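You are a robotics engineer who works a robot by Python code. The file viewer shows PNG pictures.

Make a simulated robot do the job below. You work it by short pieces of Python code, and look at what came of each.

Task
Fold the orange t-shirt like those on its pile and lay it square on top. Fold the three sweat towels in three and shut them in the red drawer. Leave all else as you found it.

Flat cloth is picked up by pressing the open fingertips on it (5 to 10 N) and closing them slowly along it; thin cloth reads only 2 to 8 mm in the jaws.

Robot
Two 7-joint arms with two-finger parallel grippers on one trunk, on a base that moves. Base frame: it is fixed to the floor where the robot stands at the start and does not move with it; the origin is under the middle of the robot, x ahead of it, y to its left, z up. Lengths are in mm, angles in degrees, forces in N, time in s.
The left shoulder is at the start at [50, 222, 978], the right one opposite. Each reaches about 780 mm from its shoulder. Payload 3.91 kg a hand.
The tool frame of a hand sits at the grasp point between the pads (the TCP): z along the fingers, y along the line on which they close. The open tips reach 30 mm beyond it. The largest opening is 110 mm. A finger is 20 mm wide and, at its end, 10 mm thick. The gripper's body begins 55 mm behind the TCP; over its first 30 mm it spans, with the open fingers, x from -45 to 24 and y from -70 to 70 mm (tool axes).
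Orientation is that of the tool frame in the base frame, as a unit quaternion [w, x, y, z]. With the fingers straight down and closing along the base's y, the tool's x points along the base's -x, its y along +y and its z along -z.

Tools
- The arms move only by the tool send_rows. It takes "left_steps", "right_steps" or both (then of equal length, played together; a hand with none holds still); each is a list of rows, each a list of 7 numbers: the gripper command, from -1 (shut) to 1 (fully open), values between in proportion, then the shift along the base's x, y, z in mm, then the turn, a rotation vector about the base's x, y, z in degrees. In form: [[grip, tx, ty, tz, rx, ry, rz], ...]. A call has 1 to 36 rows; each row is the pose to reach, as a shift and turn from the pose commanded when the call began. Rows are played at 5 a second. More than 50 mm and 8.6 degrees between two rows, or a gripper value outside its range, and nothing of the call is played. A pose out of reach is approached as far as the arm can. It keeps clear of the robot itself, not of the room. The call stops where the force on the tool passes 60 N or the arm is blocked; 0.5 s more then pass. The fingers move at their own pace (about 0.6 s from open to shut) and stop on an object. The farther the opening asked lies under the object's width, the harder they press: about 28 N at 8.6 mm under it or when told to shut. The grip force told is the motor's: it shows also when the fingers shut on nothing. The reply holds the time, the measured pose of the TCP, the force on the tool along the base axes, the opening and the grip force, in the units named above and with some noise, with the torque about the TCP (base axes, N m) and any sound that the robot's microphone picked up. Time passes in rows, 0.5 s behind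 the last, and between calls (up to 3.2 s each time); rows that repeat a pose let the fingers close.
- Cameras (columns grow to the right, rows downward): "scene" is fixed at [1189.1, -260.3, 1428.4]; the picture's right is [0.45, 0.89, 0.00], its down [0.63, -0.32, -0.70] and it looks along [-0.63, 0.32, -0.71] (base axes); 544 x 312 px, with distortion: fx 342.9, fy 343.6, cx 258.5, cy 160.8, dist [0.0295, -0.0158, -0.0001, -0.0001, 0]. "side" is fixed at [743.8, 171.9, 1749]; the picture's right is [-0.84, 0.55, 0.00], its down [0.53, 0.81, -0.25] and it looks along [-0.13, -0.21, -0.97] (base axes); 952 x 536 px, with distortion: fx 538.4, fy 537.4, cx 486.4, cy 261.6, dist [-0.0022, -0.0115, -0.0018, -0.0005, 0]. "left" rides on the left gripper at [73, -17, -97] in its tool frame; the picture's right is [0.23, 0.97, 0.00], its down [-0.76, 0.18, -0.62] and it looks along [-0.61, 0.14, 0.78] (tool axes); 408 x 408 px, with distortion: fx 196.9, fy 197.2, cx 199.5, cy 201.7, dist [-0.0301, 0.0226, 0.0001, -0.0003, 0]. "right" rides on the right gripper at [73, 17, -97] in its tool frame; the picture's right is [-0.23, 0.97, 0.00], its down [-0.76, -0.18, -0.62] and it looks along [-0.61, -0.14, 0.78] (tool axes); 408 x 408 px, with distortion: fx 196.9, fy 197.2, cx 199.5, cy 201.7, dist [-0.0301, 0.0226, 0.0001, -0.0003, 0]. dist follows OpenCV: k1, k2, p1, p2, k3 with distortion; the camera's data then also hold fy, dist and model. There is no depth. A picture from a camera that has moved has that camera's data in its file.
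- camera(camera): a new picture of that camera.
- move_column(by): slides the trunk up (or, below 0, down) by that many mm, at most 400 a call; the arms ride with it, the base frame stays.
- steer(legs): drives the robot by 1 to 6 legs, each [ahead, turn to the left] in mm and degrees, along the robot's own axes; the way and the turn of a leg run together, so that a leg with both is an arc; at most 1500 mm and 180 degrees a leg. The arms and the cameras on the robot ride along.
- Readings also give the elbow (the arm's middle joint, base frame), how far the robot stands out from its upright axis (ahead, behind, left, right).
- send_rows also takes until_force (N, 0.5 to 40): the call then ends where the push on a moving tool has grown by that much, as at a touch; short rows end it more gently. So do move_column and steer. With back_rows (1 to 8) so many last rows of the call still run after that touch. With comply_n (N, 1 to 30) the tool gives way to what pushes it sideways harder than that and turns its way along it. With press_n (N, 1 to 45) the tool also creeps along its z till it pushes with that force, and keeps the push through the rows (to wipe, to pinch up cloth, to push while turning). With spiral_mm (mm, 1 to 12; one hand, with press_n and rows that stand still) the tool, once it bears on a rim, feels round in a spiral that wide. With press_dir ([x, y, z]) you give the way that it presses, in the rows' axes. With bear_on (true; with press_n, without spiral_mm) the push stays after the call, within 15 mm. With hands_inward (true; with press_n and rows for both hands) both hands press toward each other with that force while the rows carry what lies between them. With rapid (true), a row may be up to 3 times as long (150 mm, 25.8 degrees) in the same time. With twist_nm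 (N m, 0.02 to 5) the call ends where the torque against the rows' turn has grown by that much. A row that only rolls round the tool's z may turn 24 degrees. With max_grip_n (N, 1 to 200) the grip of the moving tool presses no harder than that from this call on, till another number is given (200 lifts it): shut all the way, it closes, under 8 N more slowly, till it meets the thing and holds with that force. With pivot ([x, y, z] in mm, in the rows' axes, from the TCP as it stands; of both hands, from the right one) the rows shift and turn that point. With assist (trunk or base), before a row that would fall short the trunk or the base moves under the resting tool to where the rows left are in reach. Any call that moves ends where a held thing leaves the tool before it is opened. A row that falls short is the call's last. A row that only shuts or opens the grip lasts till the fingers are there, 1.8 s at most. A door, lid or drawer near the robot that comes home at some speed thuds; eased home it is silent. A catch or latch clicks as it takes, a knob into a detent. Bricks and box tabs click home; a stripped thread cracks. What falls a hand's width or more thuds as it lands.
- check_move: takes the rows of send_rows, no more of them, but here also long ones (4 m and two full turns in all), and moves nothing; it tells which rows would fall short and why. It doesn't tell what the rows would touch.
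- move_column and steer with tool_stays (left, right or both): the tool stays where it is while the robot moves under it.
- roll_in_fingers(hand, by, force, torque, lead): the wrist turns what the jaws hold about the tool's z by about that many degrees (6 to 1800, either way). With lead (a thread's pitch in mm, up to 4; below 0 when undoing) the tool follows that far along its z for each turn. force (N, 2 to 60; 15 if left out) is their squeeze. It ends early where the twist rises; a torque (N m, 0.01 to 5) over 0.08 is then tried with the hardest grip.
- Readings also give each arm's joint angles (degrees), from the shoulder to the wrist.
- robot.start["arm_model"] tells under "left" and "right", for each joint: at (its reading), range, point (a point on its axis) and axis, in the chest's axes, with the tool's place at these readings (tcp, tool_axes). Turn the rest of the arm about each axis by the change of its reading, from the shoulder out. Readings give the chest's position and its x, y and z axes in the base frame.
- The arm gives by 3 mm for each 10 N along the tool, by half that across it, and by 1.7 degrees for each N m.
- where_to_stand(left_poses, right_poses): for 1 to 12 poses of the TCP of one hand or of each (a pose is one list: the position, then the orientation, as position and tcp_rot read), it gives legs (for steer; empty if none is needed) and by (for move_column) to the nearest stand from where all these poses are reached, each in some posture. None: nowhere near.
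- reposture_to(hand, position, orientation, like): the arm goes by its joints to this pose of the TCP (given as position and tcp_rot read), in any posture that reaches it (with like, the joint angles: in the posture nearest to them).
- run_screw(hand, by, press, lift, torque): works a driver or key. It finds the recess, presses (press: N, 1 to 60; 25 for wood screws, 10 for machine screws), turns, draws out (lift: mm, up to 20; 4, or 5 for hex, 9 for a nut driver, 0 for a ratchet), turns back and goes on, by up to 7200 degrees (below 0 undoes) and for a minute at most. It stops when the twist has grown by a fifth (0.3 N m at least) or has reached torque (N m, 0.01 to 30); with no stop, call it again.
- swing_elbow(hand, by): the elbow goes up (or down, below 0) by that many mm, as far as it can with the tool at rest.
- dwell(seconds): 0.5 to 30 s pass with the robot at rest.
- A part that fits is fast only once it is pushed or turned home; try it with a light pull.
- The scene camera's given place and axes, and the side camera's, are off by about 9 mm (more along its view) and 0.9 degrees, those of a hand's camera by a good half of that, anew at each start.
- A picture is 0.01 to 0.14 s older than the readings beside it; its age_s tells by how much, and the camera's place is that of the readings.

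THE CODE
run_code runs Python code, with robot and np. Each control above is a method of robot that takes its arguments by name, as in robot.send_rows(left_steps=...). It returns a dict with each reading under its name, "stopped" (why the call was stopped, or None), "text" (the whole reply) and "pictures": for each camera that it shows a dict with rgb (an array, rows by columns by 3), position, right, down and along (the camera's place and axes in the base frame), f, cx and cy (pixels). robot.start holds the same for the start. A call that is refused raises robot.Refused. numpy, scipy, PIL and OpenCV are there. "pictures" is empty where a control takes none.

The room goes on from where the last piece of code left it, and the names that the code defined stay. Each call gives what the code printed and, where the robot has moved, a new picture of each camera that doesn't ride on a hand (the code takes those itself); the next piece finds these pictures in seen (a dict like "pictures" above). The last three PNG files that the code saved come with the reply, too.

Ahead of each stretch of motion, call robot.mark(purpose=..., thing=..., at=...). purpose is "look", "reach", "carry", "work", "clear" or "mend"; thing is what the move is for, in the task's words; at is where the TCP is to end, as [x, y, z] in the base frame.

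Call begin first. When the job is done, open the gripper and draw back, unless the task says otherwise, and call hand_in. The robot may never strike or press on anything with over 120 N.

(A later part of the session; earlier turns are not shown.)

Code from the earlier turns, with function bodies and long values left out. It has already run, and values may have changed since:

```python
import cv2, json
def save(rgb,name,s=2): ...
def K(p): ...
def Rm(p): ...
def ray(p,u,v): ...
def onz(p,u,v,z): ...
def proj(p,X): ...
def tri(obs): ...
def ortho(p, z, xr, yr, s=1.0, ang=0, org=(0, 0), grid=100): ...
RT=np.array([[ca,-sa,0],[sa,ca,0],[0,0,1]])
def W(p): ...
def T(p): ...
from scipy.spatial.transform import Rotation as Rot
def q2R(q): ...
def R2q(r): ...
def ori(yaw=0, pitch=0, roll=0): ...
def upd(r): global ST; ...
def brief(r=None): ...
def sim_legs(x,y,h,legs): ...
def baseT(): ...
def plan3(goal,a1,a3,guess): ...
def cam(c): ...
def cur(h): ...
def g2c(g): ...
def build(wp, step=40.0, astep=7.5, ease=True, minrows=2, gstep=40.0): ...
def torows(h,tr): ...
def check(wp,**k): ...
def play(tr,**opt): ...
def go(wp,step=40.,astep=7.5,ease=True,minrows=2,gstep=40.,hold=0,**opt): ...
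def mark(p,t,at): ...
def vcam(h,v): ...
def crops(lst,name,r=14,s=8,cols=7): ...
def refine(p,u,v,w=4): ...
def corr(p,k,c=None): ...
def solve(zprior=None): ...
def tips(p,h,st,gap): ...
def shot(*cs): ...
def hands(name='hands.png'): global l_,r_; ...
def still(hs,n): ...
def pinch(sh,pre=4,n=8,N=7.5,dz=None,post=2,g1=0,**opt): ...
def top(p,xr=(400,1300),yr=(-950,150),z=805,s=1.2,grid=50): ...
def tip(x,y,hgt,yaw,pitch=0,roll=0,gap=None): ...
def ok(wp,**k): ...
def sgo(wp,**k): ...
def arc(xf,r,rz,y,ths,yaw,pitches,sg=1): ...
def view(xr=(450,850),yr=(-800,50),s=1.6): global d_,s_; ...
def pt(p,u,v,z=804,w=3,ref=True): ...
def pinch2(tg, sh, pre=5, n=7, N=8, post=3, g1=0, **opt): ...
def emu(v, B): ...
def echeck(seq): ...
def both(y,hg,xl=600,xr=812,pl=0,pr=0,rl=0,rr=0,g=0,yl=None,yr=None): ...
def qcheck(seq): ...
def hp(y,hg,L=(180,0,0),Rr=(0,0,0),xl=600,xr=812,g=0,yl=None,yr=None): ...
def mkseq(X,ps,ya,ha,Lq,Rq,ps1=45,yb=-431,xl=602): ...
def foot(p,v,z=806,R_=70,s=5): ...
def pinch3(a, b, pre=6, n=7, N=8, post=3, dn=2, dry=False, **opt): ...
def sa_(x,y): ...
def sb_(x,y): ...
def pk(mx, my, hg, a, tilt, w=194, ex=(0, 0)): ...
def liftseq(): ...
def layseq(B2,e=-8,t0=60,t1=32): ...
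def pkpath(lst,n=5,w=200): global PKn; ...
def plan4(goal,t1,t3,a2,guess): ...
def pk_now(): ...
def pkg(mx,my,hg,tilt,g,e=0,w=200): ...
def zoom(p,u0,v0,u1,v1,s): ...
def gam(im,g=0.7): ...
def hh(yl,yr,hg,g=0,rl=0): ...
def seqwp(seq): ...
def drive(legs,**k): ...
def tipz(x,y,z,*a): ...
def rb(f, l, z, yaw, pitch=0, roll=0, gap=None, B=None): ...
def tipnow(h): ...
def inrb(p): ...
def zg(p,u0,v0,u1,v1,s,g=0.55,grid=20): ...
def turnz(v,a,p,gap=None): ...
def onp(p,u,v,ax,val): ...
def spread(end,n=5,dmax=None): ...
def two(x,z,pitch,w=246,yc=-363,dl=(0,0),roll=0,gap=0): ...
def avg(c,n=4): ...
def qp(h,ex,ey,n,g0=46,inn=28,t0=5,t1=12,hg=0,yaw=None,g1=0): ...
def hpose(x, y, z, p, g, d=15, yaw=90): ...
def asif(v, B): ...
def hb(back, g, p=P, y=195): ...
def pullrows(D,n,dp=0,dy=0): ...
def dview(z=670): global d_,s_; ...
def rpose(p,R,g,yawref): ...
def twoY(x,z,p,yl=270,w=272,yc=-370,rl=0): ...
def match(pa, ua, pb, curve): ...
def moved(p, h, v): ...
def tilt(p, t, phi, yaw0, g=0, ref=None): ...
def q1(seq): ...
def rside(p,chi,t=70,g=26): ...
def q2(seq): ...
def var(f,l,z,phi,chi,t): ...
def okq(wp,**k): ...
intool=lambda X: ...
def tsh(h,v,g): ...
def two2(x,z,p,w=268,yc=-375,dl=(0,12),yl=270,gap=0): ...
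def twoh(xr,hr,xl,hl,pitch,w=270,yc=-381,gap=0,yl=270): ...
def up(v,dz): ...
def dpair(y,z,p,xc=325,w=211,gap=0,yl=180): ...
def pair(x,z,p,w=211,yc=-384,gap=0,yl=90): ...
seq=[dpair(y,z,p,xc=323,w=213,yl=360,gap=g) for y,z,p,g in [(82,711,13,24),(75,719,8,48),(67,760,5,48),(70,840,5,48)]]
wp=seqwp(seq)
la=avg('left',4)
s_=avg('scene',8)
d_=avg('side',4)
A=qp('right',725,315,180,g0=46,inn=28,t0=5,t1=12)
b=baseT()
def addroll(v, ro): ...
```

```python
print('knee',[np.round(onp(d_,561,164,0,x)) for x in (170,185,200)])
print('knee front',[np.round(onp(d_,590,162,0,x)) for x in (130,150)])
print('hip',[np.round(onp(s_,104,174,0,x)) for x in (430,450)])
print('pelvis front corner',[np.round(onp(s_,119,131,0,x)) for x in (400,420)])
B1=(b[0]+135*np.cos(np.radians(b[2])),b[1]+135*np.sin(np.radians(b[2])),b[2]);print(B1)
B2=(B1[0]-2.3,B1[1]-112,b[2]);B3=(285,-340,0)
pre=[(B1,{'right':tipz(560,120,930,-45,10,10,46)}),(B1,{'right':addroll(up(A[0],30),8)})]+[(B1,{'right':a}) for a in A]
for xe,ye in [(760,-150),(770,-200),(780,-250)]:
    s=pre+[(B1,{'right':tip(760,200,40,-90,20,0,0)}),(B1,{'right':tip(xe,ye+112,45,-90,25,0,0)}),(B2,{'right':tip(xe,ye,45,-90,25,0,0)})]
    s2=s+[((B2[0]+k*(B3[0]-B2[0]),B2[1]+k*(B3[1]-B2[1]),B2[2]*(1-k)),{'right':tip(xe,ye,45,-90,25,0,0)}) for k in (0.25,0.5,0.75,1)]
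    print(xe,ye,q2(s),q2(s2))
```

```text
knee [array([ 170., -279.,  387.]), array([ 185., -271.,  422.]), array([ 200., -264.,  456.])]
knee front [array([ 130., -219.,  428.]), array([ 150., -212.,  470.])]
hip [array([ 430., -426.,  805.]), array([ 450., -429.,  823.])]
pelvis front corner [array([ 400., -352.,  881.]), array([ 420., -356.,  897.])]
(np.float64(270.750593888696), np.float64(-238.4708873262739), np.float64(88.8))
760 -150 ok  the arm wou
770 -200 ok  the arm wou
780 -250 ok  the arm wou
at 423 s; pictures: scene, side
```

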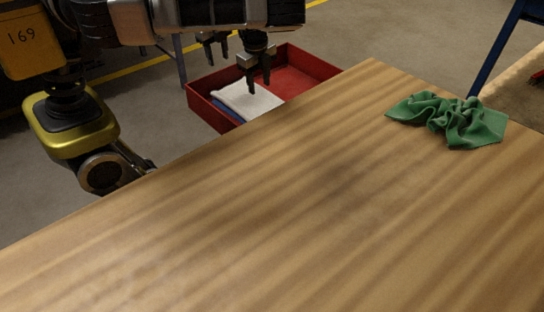

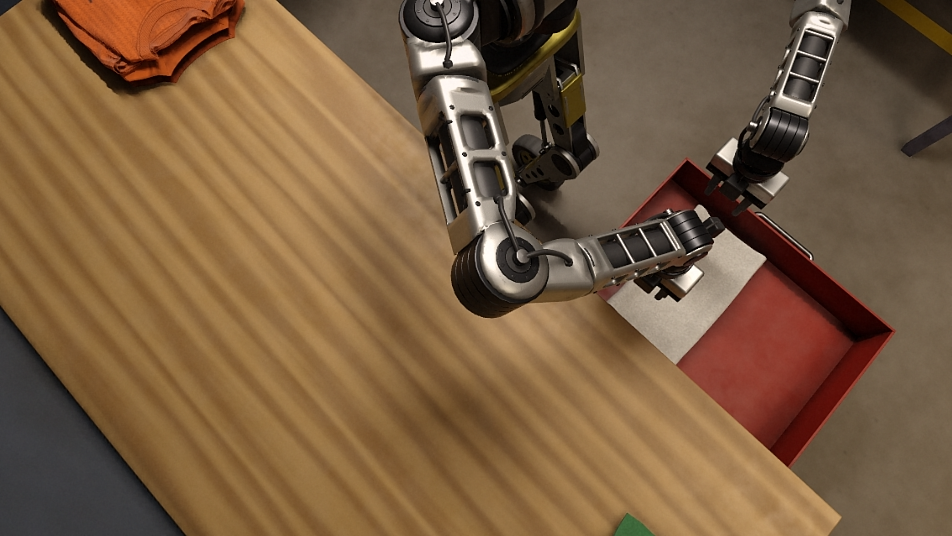

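```python
print('bench leg',np.round(onp(d_,908,152,2,0)))
b=baseT()
def fwdB(b,d): return (b[0]+d*np.cos(np.radians(b[2])),b[1]+d*np.sin(np.radians(b[2])),b[2])
B1=fwdB(b,112);B2=fwdB(B1,-45);B3=(285,B2[1]+14,0);print(B1,B2,B3)
Lf=tipz(640,45,965,90,8,0,46)   # left hand once the base is at B3
def rideL(B):
    dh=B[2]-B3[2];Rz=Rot.from_euler('z',dh,degrees=True)
    p=Rz.apply(np.array(Lf[:3])-[B3[0],B3[1],0])+[B[0],B[1],0]
    r=Rz*Rot.from_euler('x',Lf[5],degrees=True)*Rot.from_euler('y',-Lf[4],degrees=True)*Rot.from_euler('z',Lf[3],degrees=True)
    ro,pi,ya=r.as_euler('XYZ',degrees=True);ya+=360*np.round((Lf[3]+dh-ya)/360)
    return [*p,ya,-pi,ro,Lf[6]]
L0=rideL(b);print(np.round(L0))
mid={'left':tipz(70,40,930,270,0,6,46),'right':tipz(560,110,915,-45,6,10,46)}
def both(B,r): return (B,{'left':rideL(B),'right':r})
hov=addroll(up(A[0],45),10)
pre=[(None,mid),both(B1,hov)]+[both(B1,addroll(a,6)) for a in A]
print(q2(pre))
for xe,ye in [(760,-150),(770,-200),(780,-250)]:
    s=pre+[both(B1,tip(760,200,35,-90,20,0,0)),both(B1,tip(xe,ye+45,40,-90,22,0,0)),both(B2,tip(xe,ye,40,-90,22,0,0))]
    s2=s+[both((B2[0]+k*(B3[0]-B2[0]),B2[1]+k*(B3[1]-B2[1]),B2[2]*(1-k)),tip(xe,ye,40,-90,22,0,0)) for k in (0.25,0.5,0.75,1)]
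    print(xe,ye,q2(s),q2(s2))
```

```text
bench leg [-899.  496.    0.]
(np.float64(270.2689182313788), np.float64(-261.46584304619535), np.float64(88.8)) (np.float64(269.32650933662774), np.float64(-306.4559738025634), np.float64(88.8)) (285, np.float64(-292.4559738025634), 0)
[-62. -16. 995. 179.   0.   8.  46.]
ok
760 -150 ok ok
770 -200 ok ok
780 -250 ok ok
at 423 s; pictures: scene, side
```

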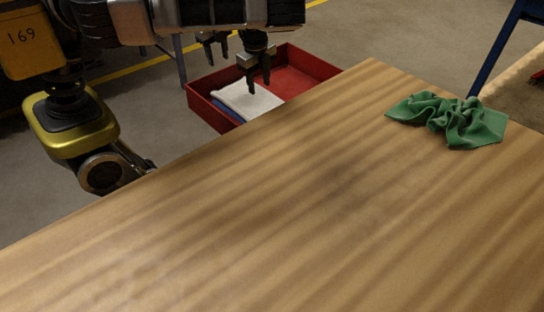

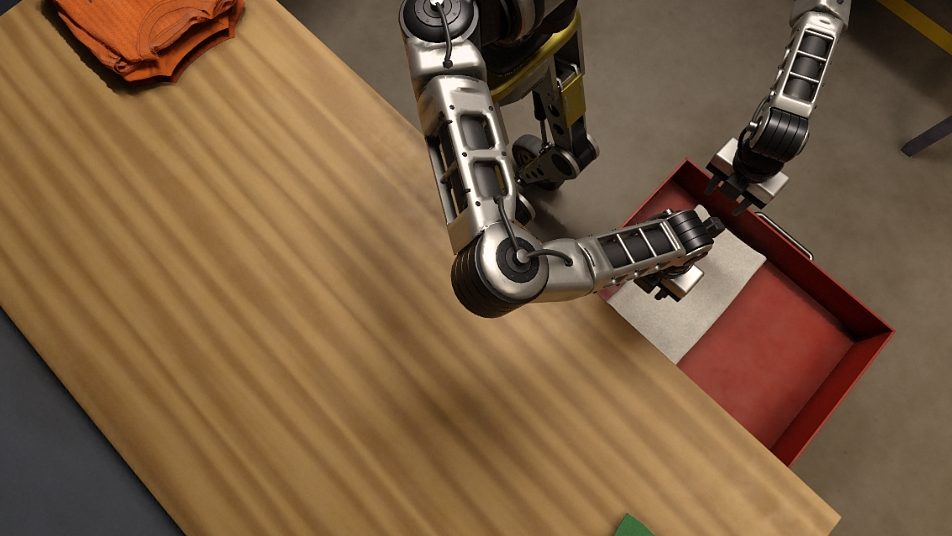

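```python
wp={'left':[tipz(95,50,915,285,0,6,46),L0],'right':[tipz(500,100,925,-6,2,8,46),tipz(650,150,965,-18,5,12,46)]}
mark('reach','green sweat towel',tipz(652,262,965,0))
if ok(wp,step=60,astep=15):
    r=go(wp,step=60,astep=15,rapid=True)
    if not r['stopped']:
        r=drive([[112,0]])
ra=avg('right',4);s_=avg('scene',4);d_=avg('side',4)
save(ra['rgb'],'r.png',3)
save(np.hstack([gam(top(p,xr=(650,1050),yr=(230,620),z=806,s=2),0.7) for p in (ra,s_)]),'a.png',1)
```

```text
14 rows: every row is in reach
t=426.5 stopped=None
 left: T=[-62.5 -15.7 993.9] F=[ 0.1  0.1 -0.6] gap=45.2 gf=0.1 q=[80, 85, -80, 127, -96, 84, -48] elb=[-244. -268. 1180.]
 right: T=[648.8 143.7 993.3] F=[-0.6  0.   0.6] gap=48.0 gf=0.0 q=[105, 58, -113, 87, -91, 72, -43] elb=[ 739. -160. 1223.]
 base T=[ 267.9 -373.4] hd=88.8 chest z=1184.8 out=[570.0, 290.0, 580.0, 530.0]
t=427.9 stopped=None
 left: T=[-59.7  97.5 993.8] F=[ 0.2  1.3 -1.7] gap=45.2 gf=0.1 q=[80, 85, -80, 127, -96, 84, -48] elb=[-241. -154. 1180.]
 right: T=[650.7 255.6 993.3] F=[ 0.2 -0.5  0.2] gap=48.0 gf=0.1 q=[105, 58, -113, 87, -91, 72, -43] elb=[ 741.  -48. 1223.]
 base T=[ 274.5 -261.6] hd=88.7 chest z=1184.8 out=[570.0, 290.0, 580.0, 530.0]
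at 428 s; pictures: scene, side, r.png, a.png
```

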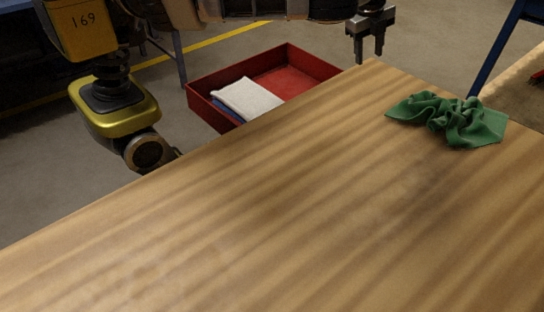

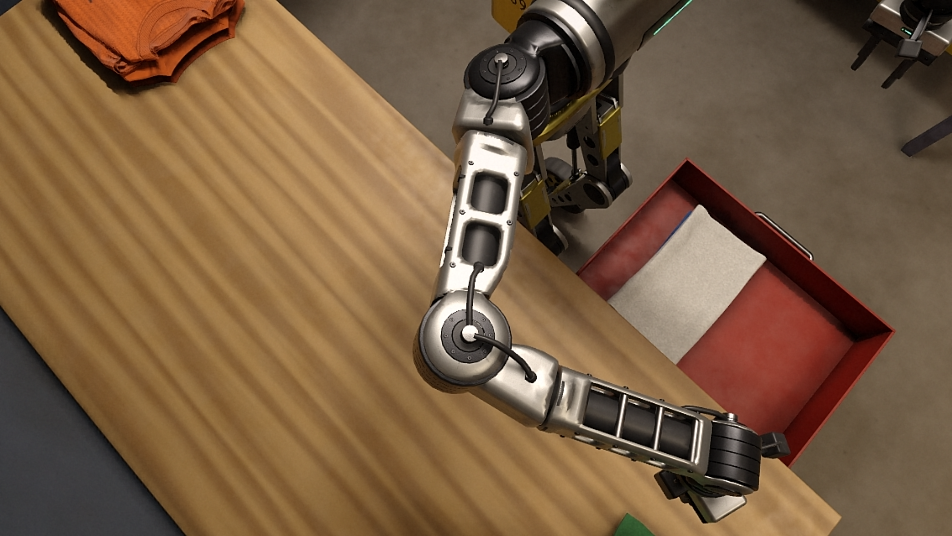

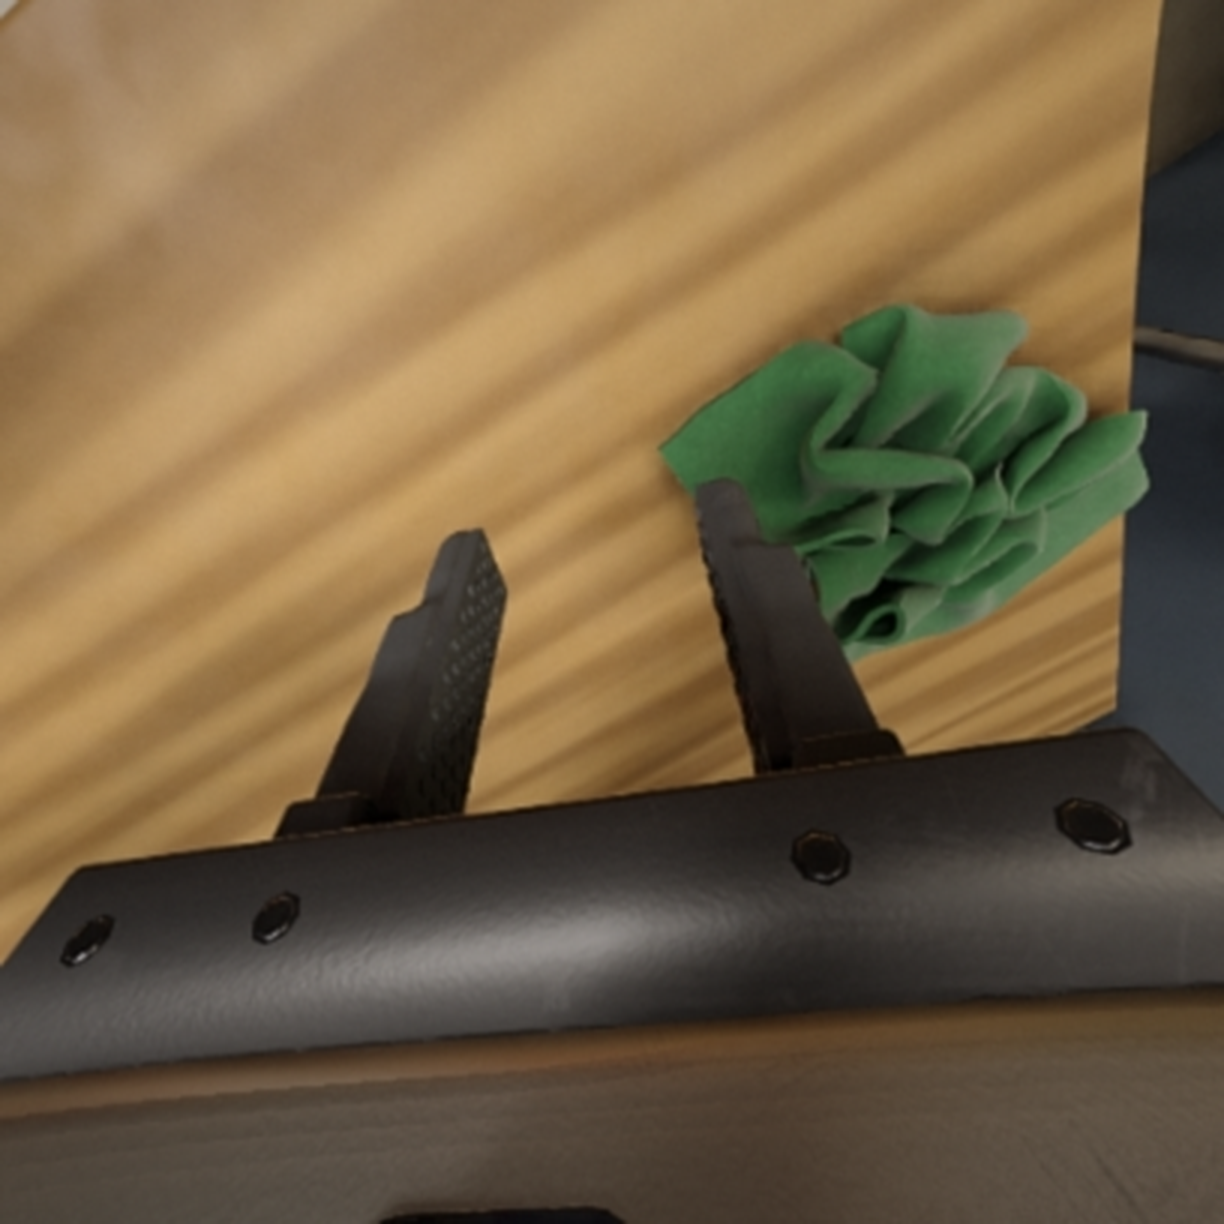

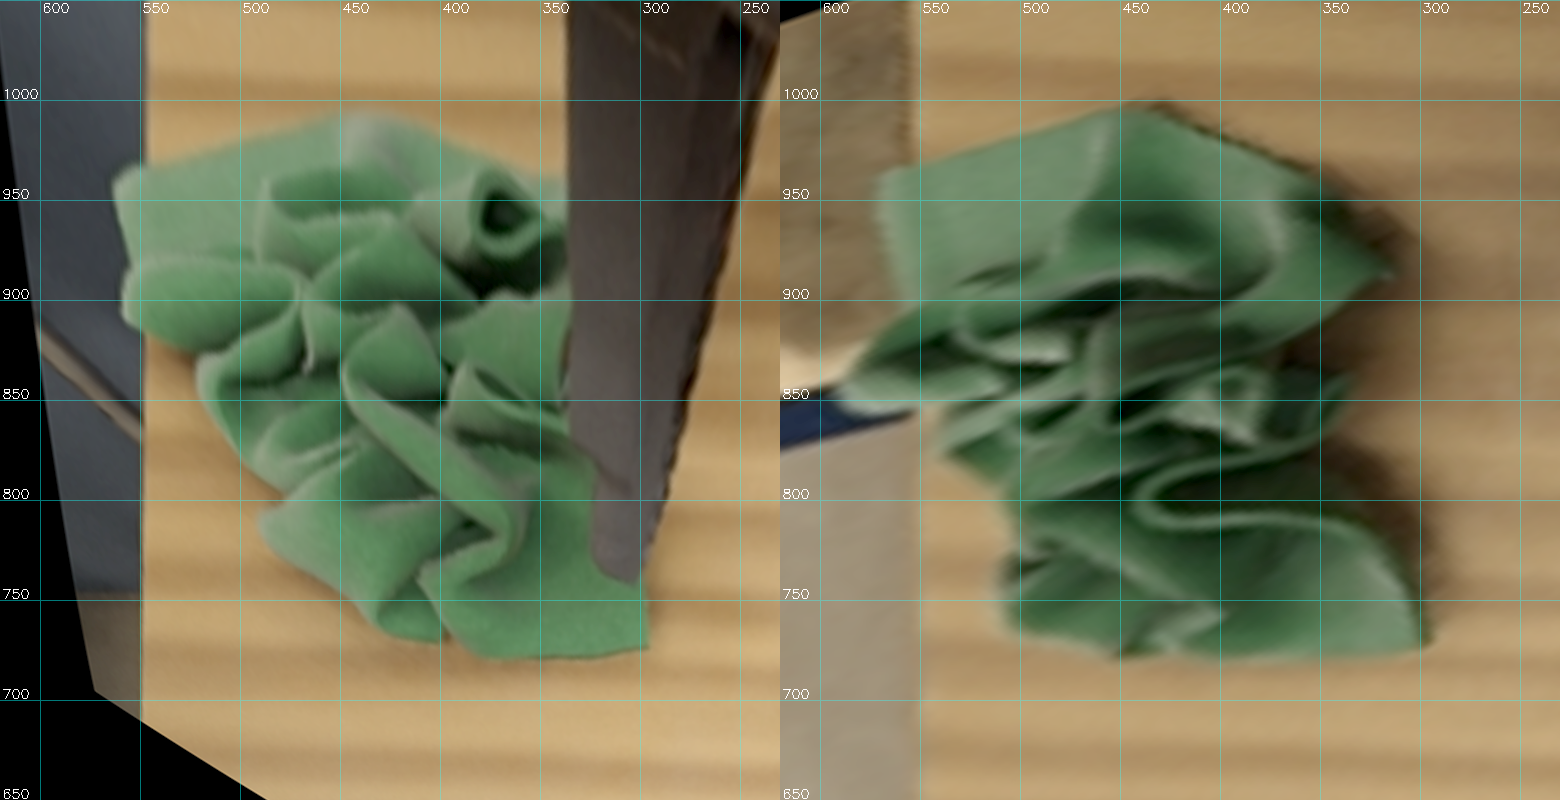

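```python
ra=avg('right',8)
save(zg(ra,210,90,390,225,8,0.7,20),'z.png',1)
rG=ra;sG=s_
```

```text
at 428 s; pictures: z.png
```

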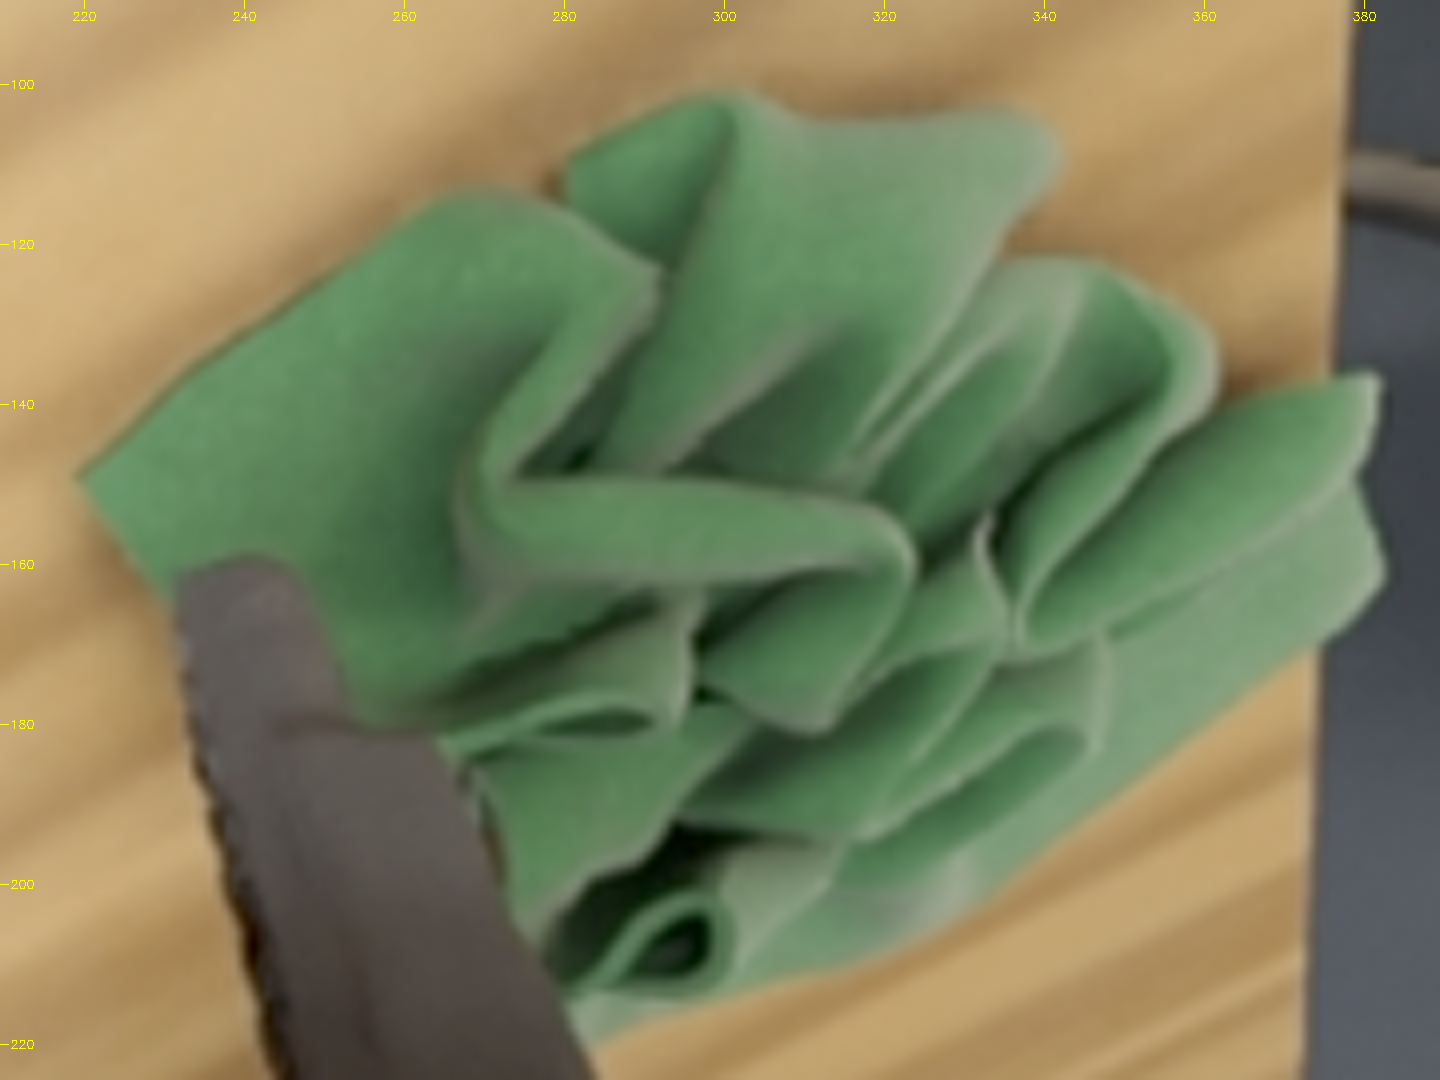

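```python
A=[addroll(a,5) for a in qp('right',724,316,184,g0=46,inn=29,t0=5,t1=12)]
print(np.round(A,1))
wp={'right':[tipz(705,300,885,-65,5,8,46),A[0]]}
print(q2([(None,{'right':w}) for w in wp['right']+A[1:]]))
mark('reach','green sweat towel',A[2])
r=sgo(wp,step=35,astep=8)
ra=avg('right',3)
save(np.hstack([cv2.resize(ra['rgb'],None,fx=2,fy=2,interpolation=cv2.INTER_CUBIC),cv2.resize(top(ra,xr=(660,830),yr=(230,400),z=806,s=4.8,grid=20),(816,816))]),'r.png',1)
```

```text
[[727.4 313.6 856.6 -86.    5.    5.3  46. ]
 [727.4 313.6 837.6 -86.    5.    5.3  46. ]
 [743.7 314.8 836.9 -85.9  12.    5.8   0. ]]
ok
10 rows: every row is in reach
t=430.4 stopped=None
 left: T=[-59.8  97.8 994. ] F=[-0.   1.7 -1.5] gap=45.2 gf=0.0 q=[80, 85, -80, 127, -96, 84, -48] elb=[-241. -154. 1180.]
 right: T=[727.  313.1 856.5] F=[0.1 0.5 2.1] gap=48.0 gf=0.0 q=[81, 38, -108, 36, -79, 64, -7] elb=[ 669.   25. 1138.]
 base T=[ 274.5 -261.1] hd=88.7 chest z=1184.8 out=[670.0, 290.0, 580.0, 500.0]
at 430 s; pictures: scene, side, r.png
```

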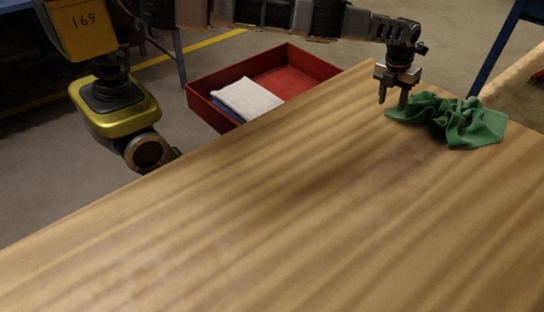

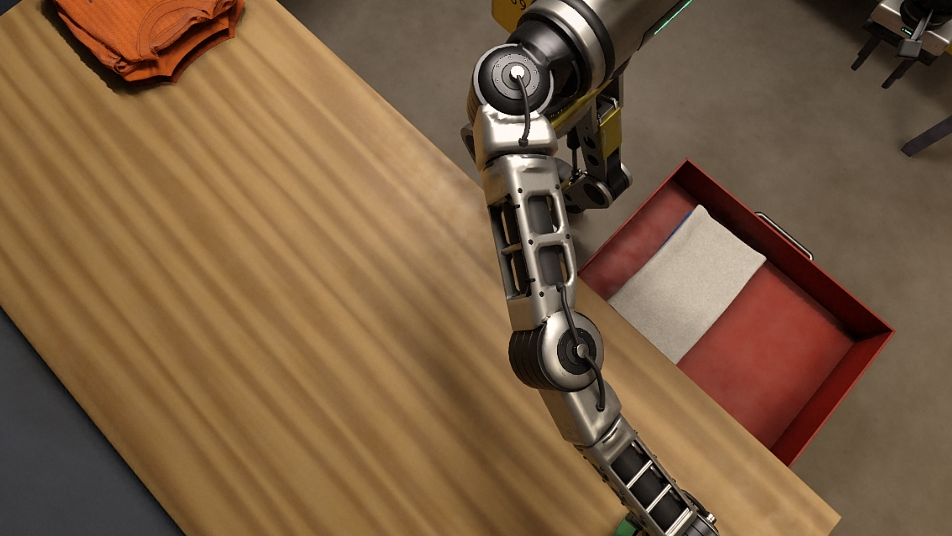

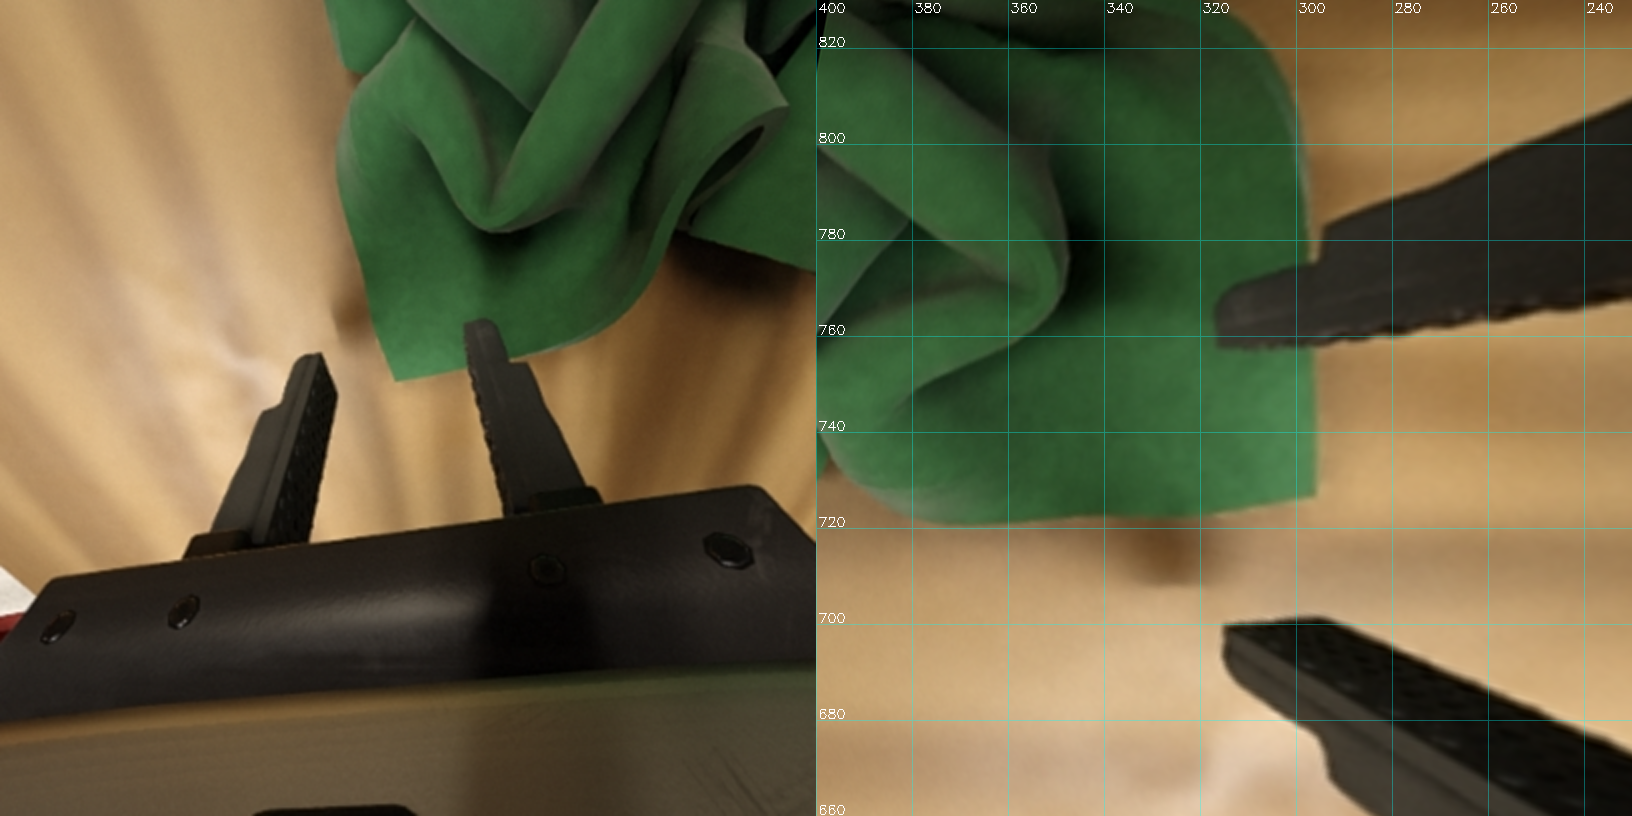

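```python
A=[addroll(a,4) for a in qp('right',722.5,316,184,g0=46,inn=29,t0=5,t1=12)]
mark('reach','green sweat towel',A[2])
r=pinch3({'right':A[1]},{'right':A[2]},pre=5,n=7,N=8,post=3)
ra=avg('right',3);save(ra['rgb'],'r.png',2.5)
```

```text
t=433.6 stopped=None
 left: T=[-60.3  97.2 993.9] F=[-0.1  1.7 -1.6] gap=45.2 gf=0.1 q=[80, 85, -80, 127, -96, 84, -48] elb=[-241. -154. 1180.]
 right: T=[741.9 316.  832.8] F=[-2.2 -1.2  8.4] gap=0.0 gf=7.9 q=[77, 32, -111, 26, -82, 62, -7] elb=[ 641.   38. 1118.]
 base T=[ 274.5 -261.1] hd=88.7 chest z=1184.9 out=[680.0, 290.0, 580.0, 500.0]
at 434 s; pictures: scene, side, r.png
```

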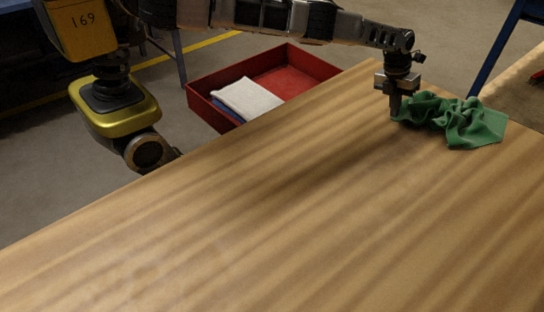

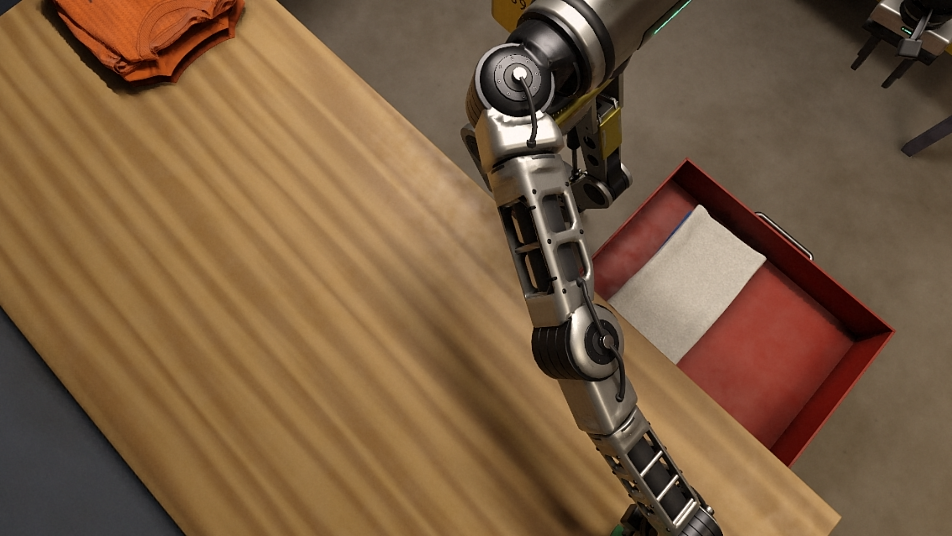

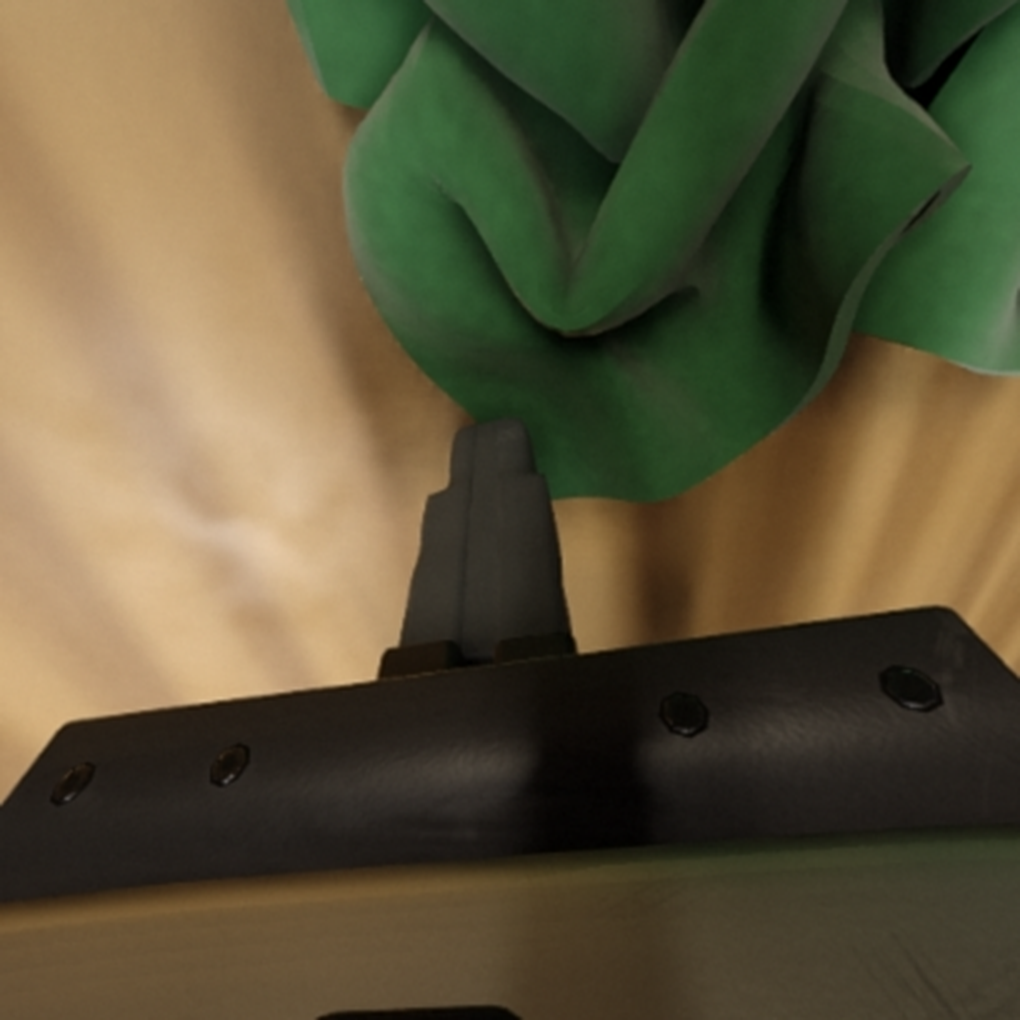

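```python
for t0,ro in ((2,0),(2,2),(1,3)):
    A=[addroll(a,ro) for a in qp('right',730,314,184,g0=46,inn=29,t0=t0,t1=t0+2)]
    print(t0,ro,q2([(None,{'right':w}) for w in A]))
wp={'right':[tip(745,317,14,-86,9,4,14),tip(736,315,20,-86,4,3,46)]}
mark('mend','green sweat towel',wp['right'][-1])
r=sgo(wp,step=12,gstep=25)
ra=avg('right',3)
save(np.hstack([cv2.resize(ra['rgb'],None,fx=2,fy=2,interpolation=cv2.INTER_CUBIC),cv2.resize(top(ra,xr=(660,830),yr=(230,400),z=806,s=4.8,grid=20),(816,816))]),'r.png',1)
```

```text
2 0 the arm is s
2 2 the arm is s
1 3 joint 4 at i
4 rows: every row is in reach
t=434.8 stopped=None
 left: T=[-59.8  97.9 994. ] F=[-1.   0.9 -1.7] gap=45.2 gf=0.0 q=[80, 85, -80, 127, -96, 84, -48] elb=[-241. -154. 1180.]
 right: T=[734.2 313.  848.4] F=[ 0.1 -0.8 -0.2] gap=46.0 gf=0.1 q=[78, 32, -106, 23, -76, 68, -15] elb=[ 645.   37. 1123.]
 base T=[ 274.5 -261.1] hd=88.7 chest z=1184.8 out=[680.0, 290.0, 580.0, 500.0]
at 435 s; pictures: scene, side, r.png
```

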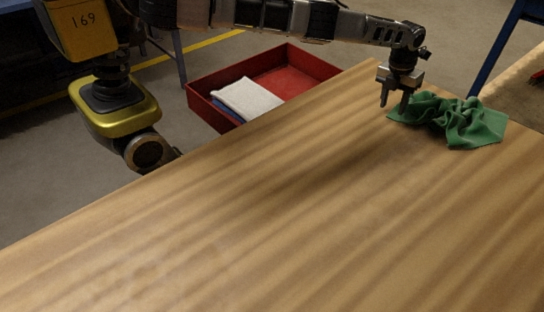

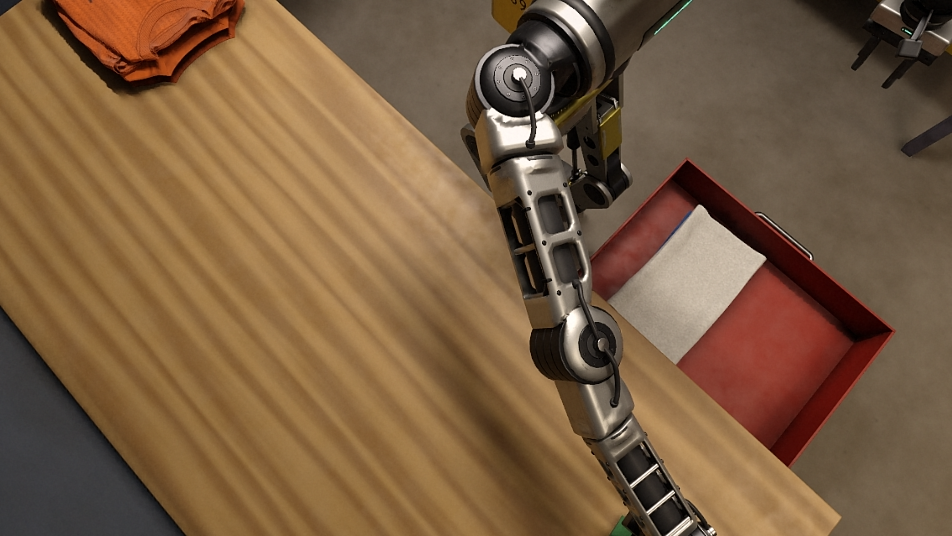

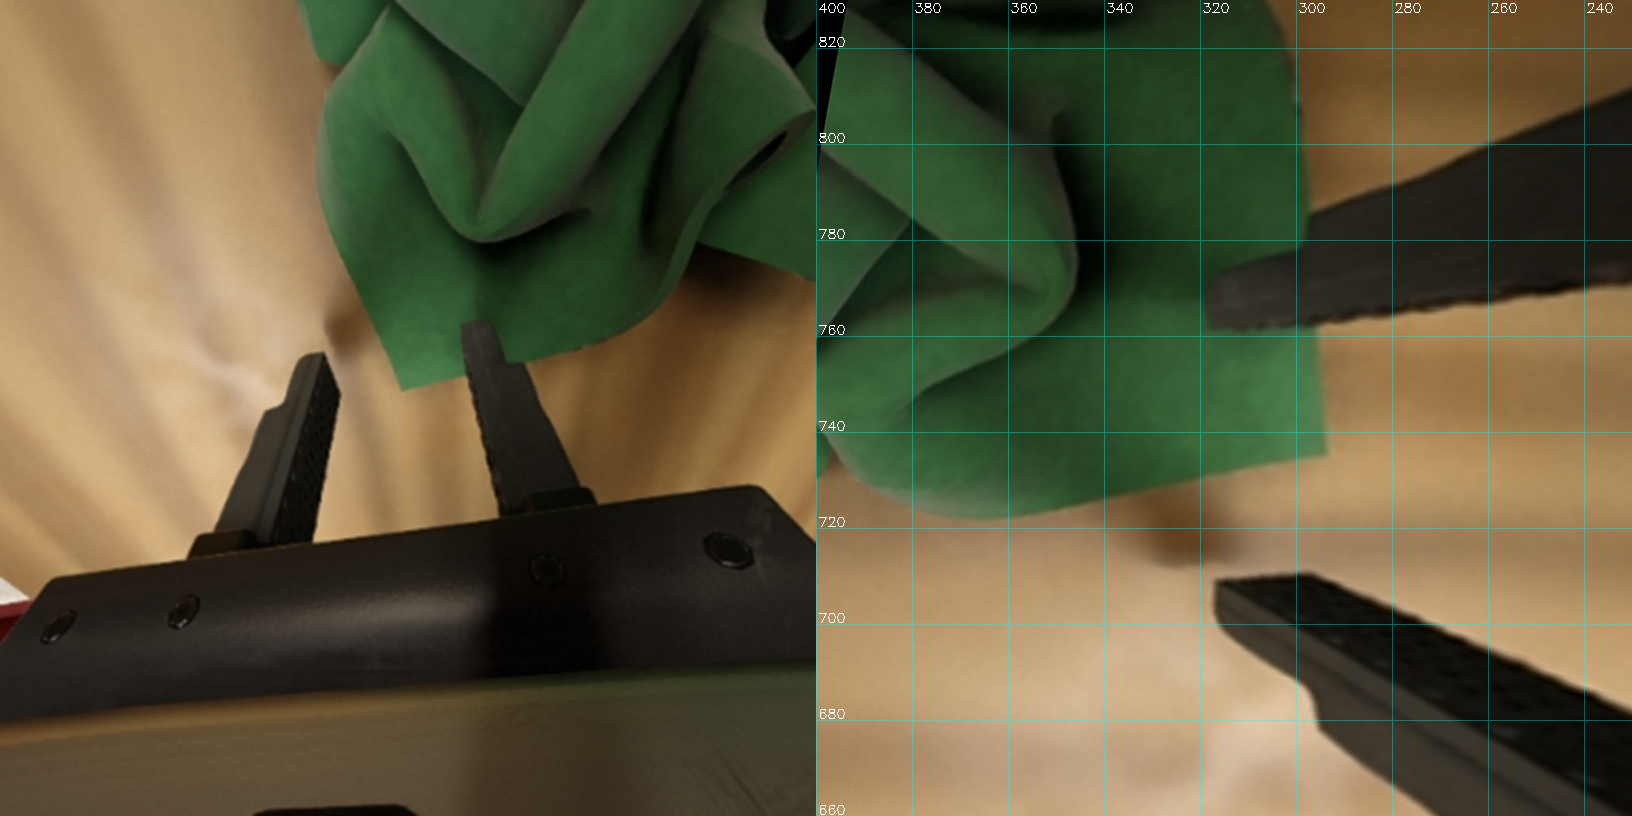

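```python
for ro in (2,3,4):
  for xe in (738,744):
    a0=tip(738,314,4.5,-82,2.3,ro,44);a1=tip(xe,314.5,3.5,-82,6,ro,0)
    print(ro,xe,q2([(None,{'right':w}) for w in (a0,up(a0,-5),up(a1,-5))]))
```

```text
2 738 the arm is s
2 744 the arm is s
3 738 alt the arm is s
3 744 the arm is s
4 738 ok
4 744 ok
at 435 s; pictures: scene, side
```

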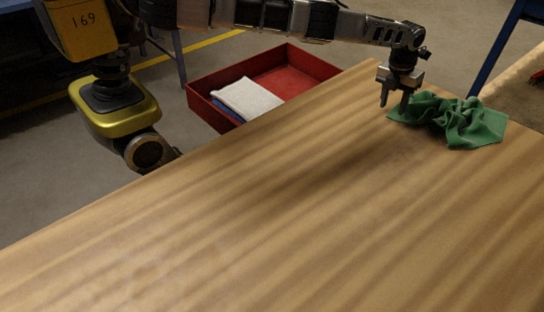

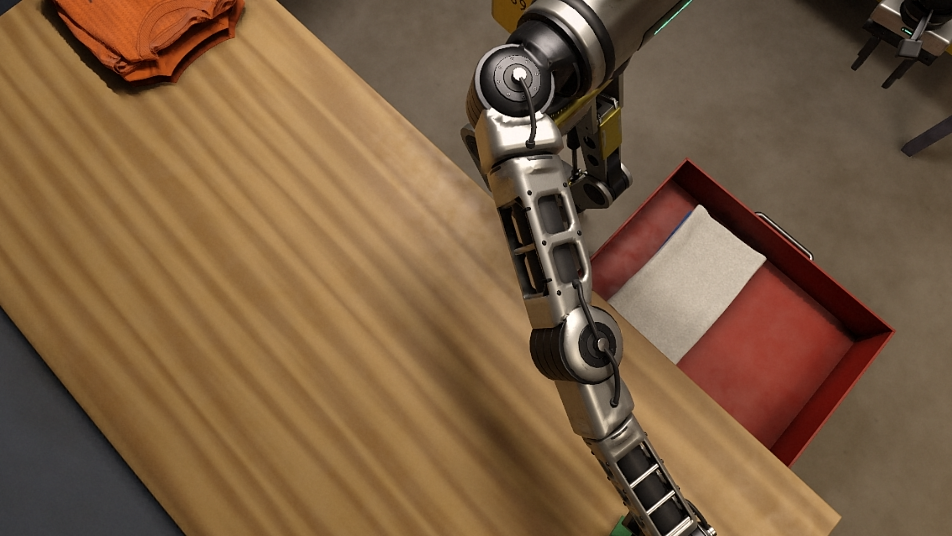

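```python
a0=tip(738,314,4.5,-82,1.7,4.6,44);a1=tip(743,314.7,3.5,-82,5,4.6,0)
mark('mend','green sweat towel',a1)
r=pinch3({'right':a0},{'right':a1},pre=5,n=7,N=8,post=3)
ra=avg('right',3);save(ra['rgb'],'r.png',2.5)
```

```text
t=437.9 stopped=None
 left: T=[-60.2  97.4 993.9] F=[-0.4  0.9 -1.8] gap=45.2 gf=0.0 q=[80, 85, -80, 127, -96, 84, -48] elb=[-241. -154. 1180.]
 right: T=[739.6 314.1 833.5] F=[-2.6  0.6  7.4] gap=6.4 gf=5.1 q=[75, 30, -105, 18, -76, 65, -21] elb=[ 635.   40. 1110.]
 base T=[ 271.6 -259.3] hd=88.8 chest z=1184.8 out=[680.0, 290.0, 580.0, 510.0]
at 438 s; pictures: scene, side, r.png
```

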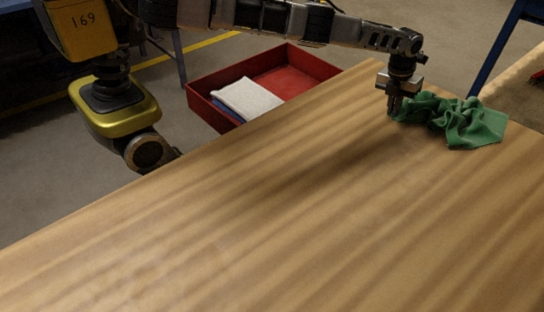

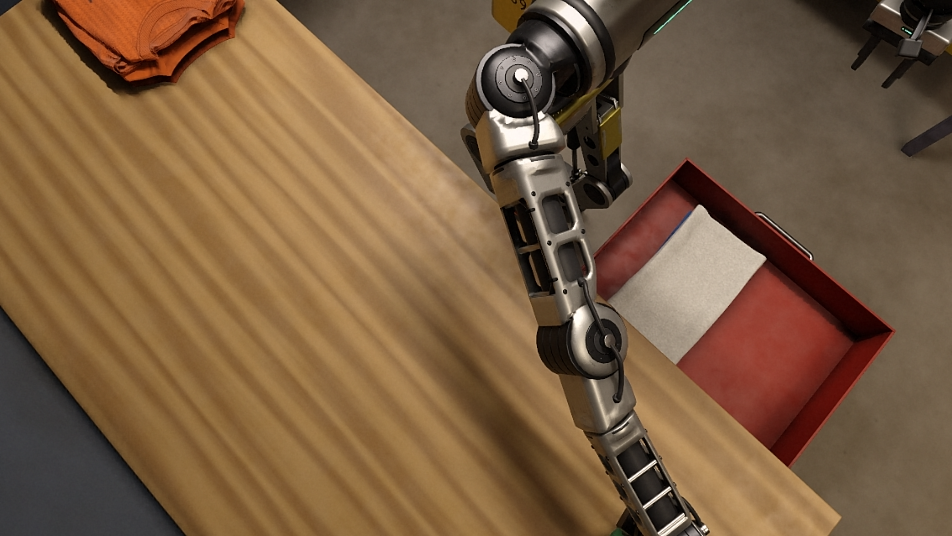

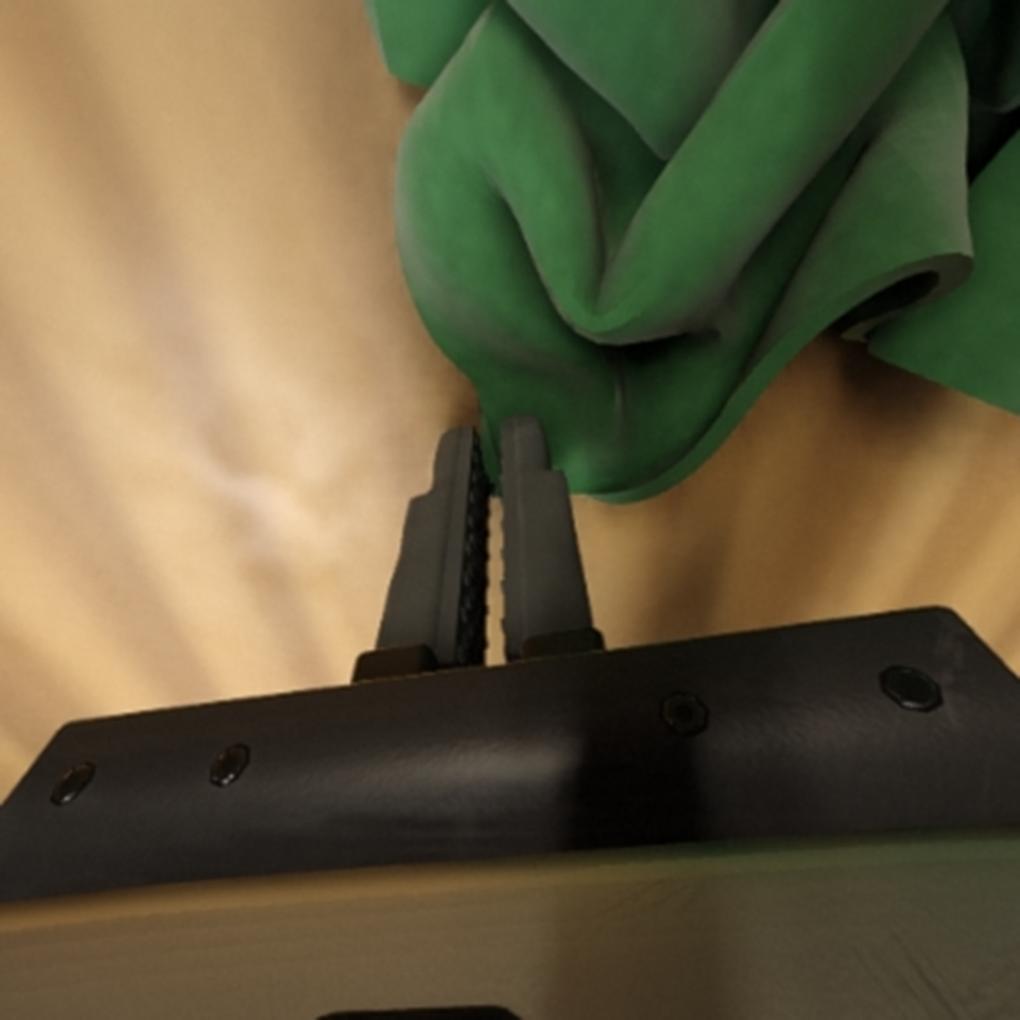

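```python
ra=avg('right',6);s_=avg('scene',6);d_=avg('side',4)
save(np.hstack([zg(ra,160,130,290,230,7,0.55,20),zg(s_,370,85,440,135,14,0.6,10)]),'z.png',1)
r=robot.camera(camera='right');print(r['text'][:900])
```

```text
taken
at 438 s; pictures: z.png
```

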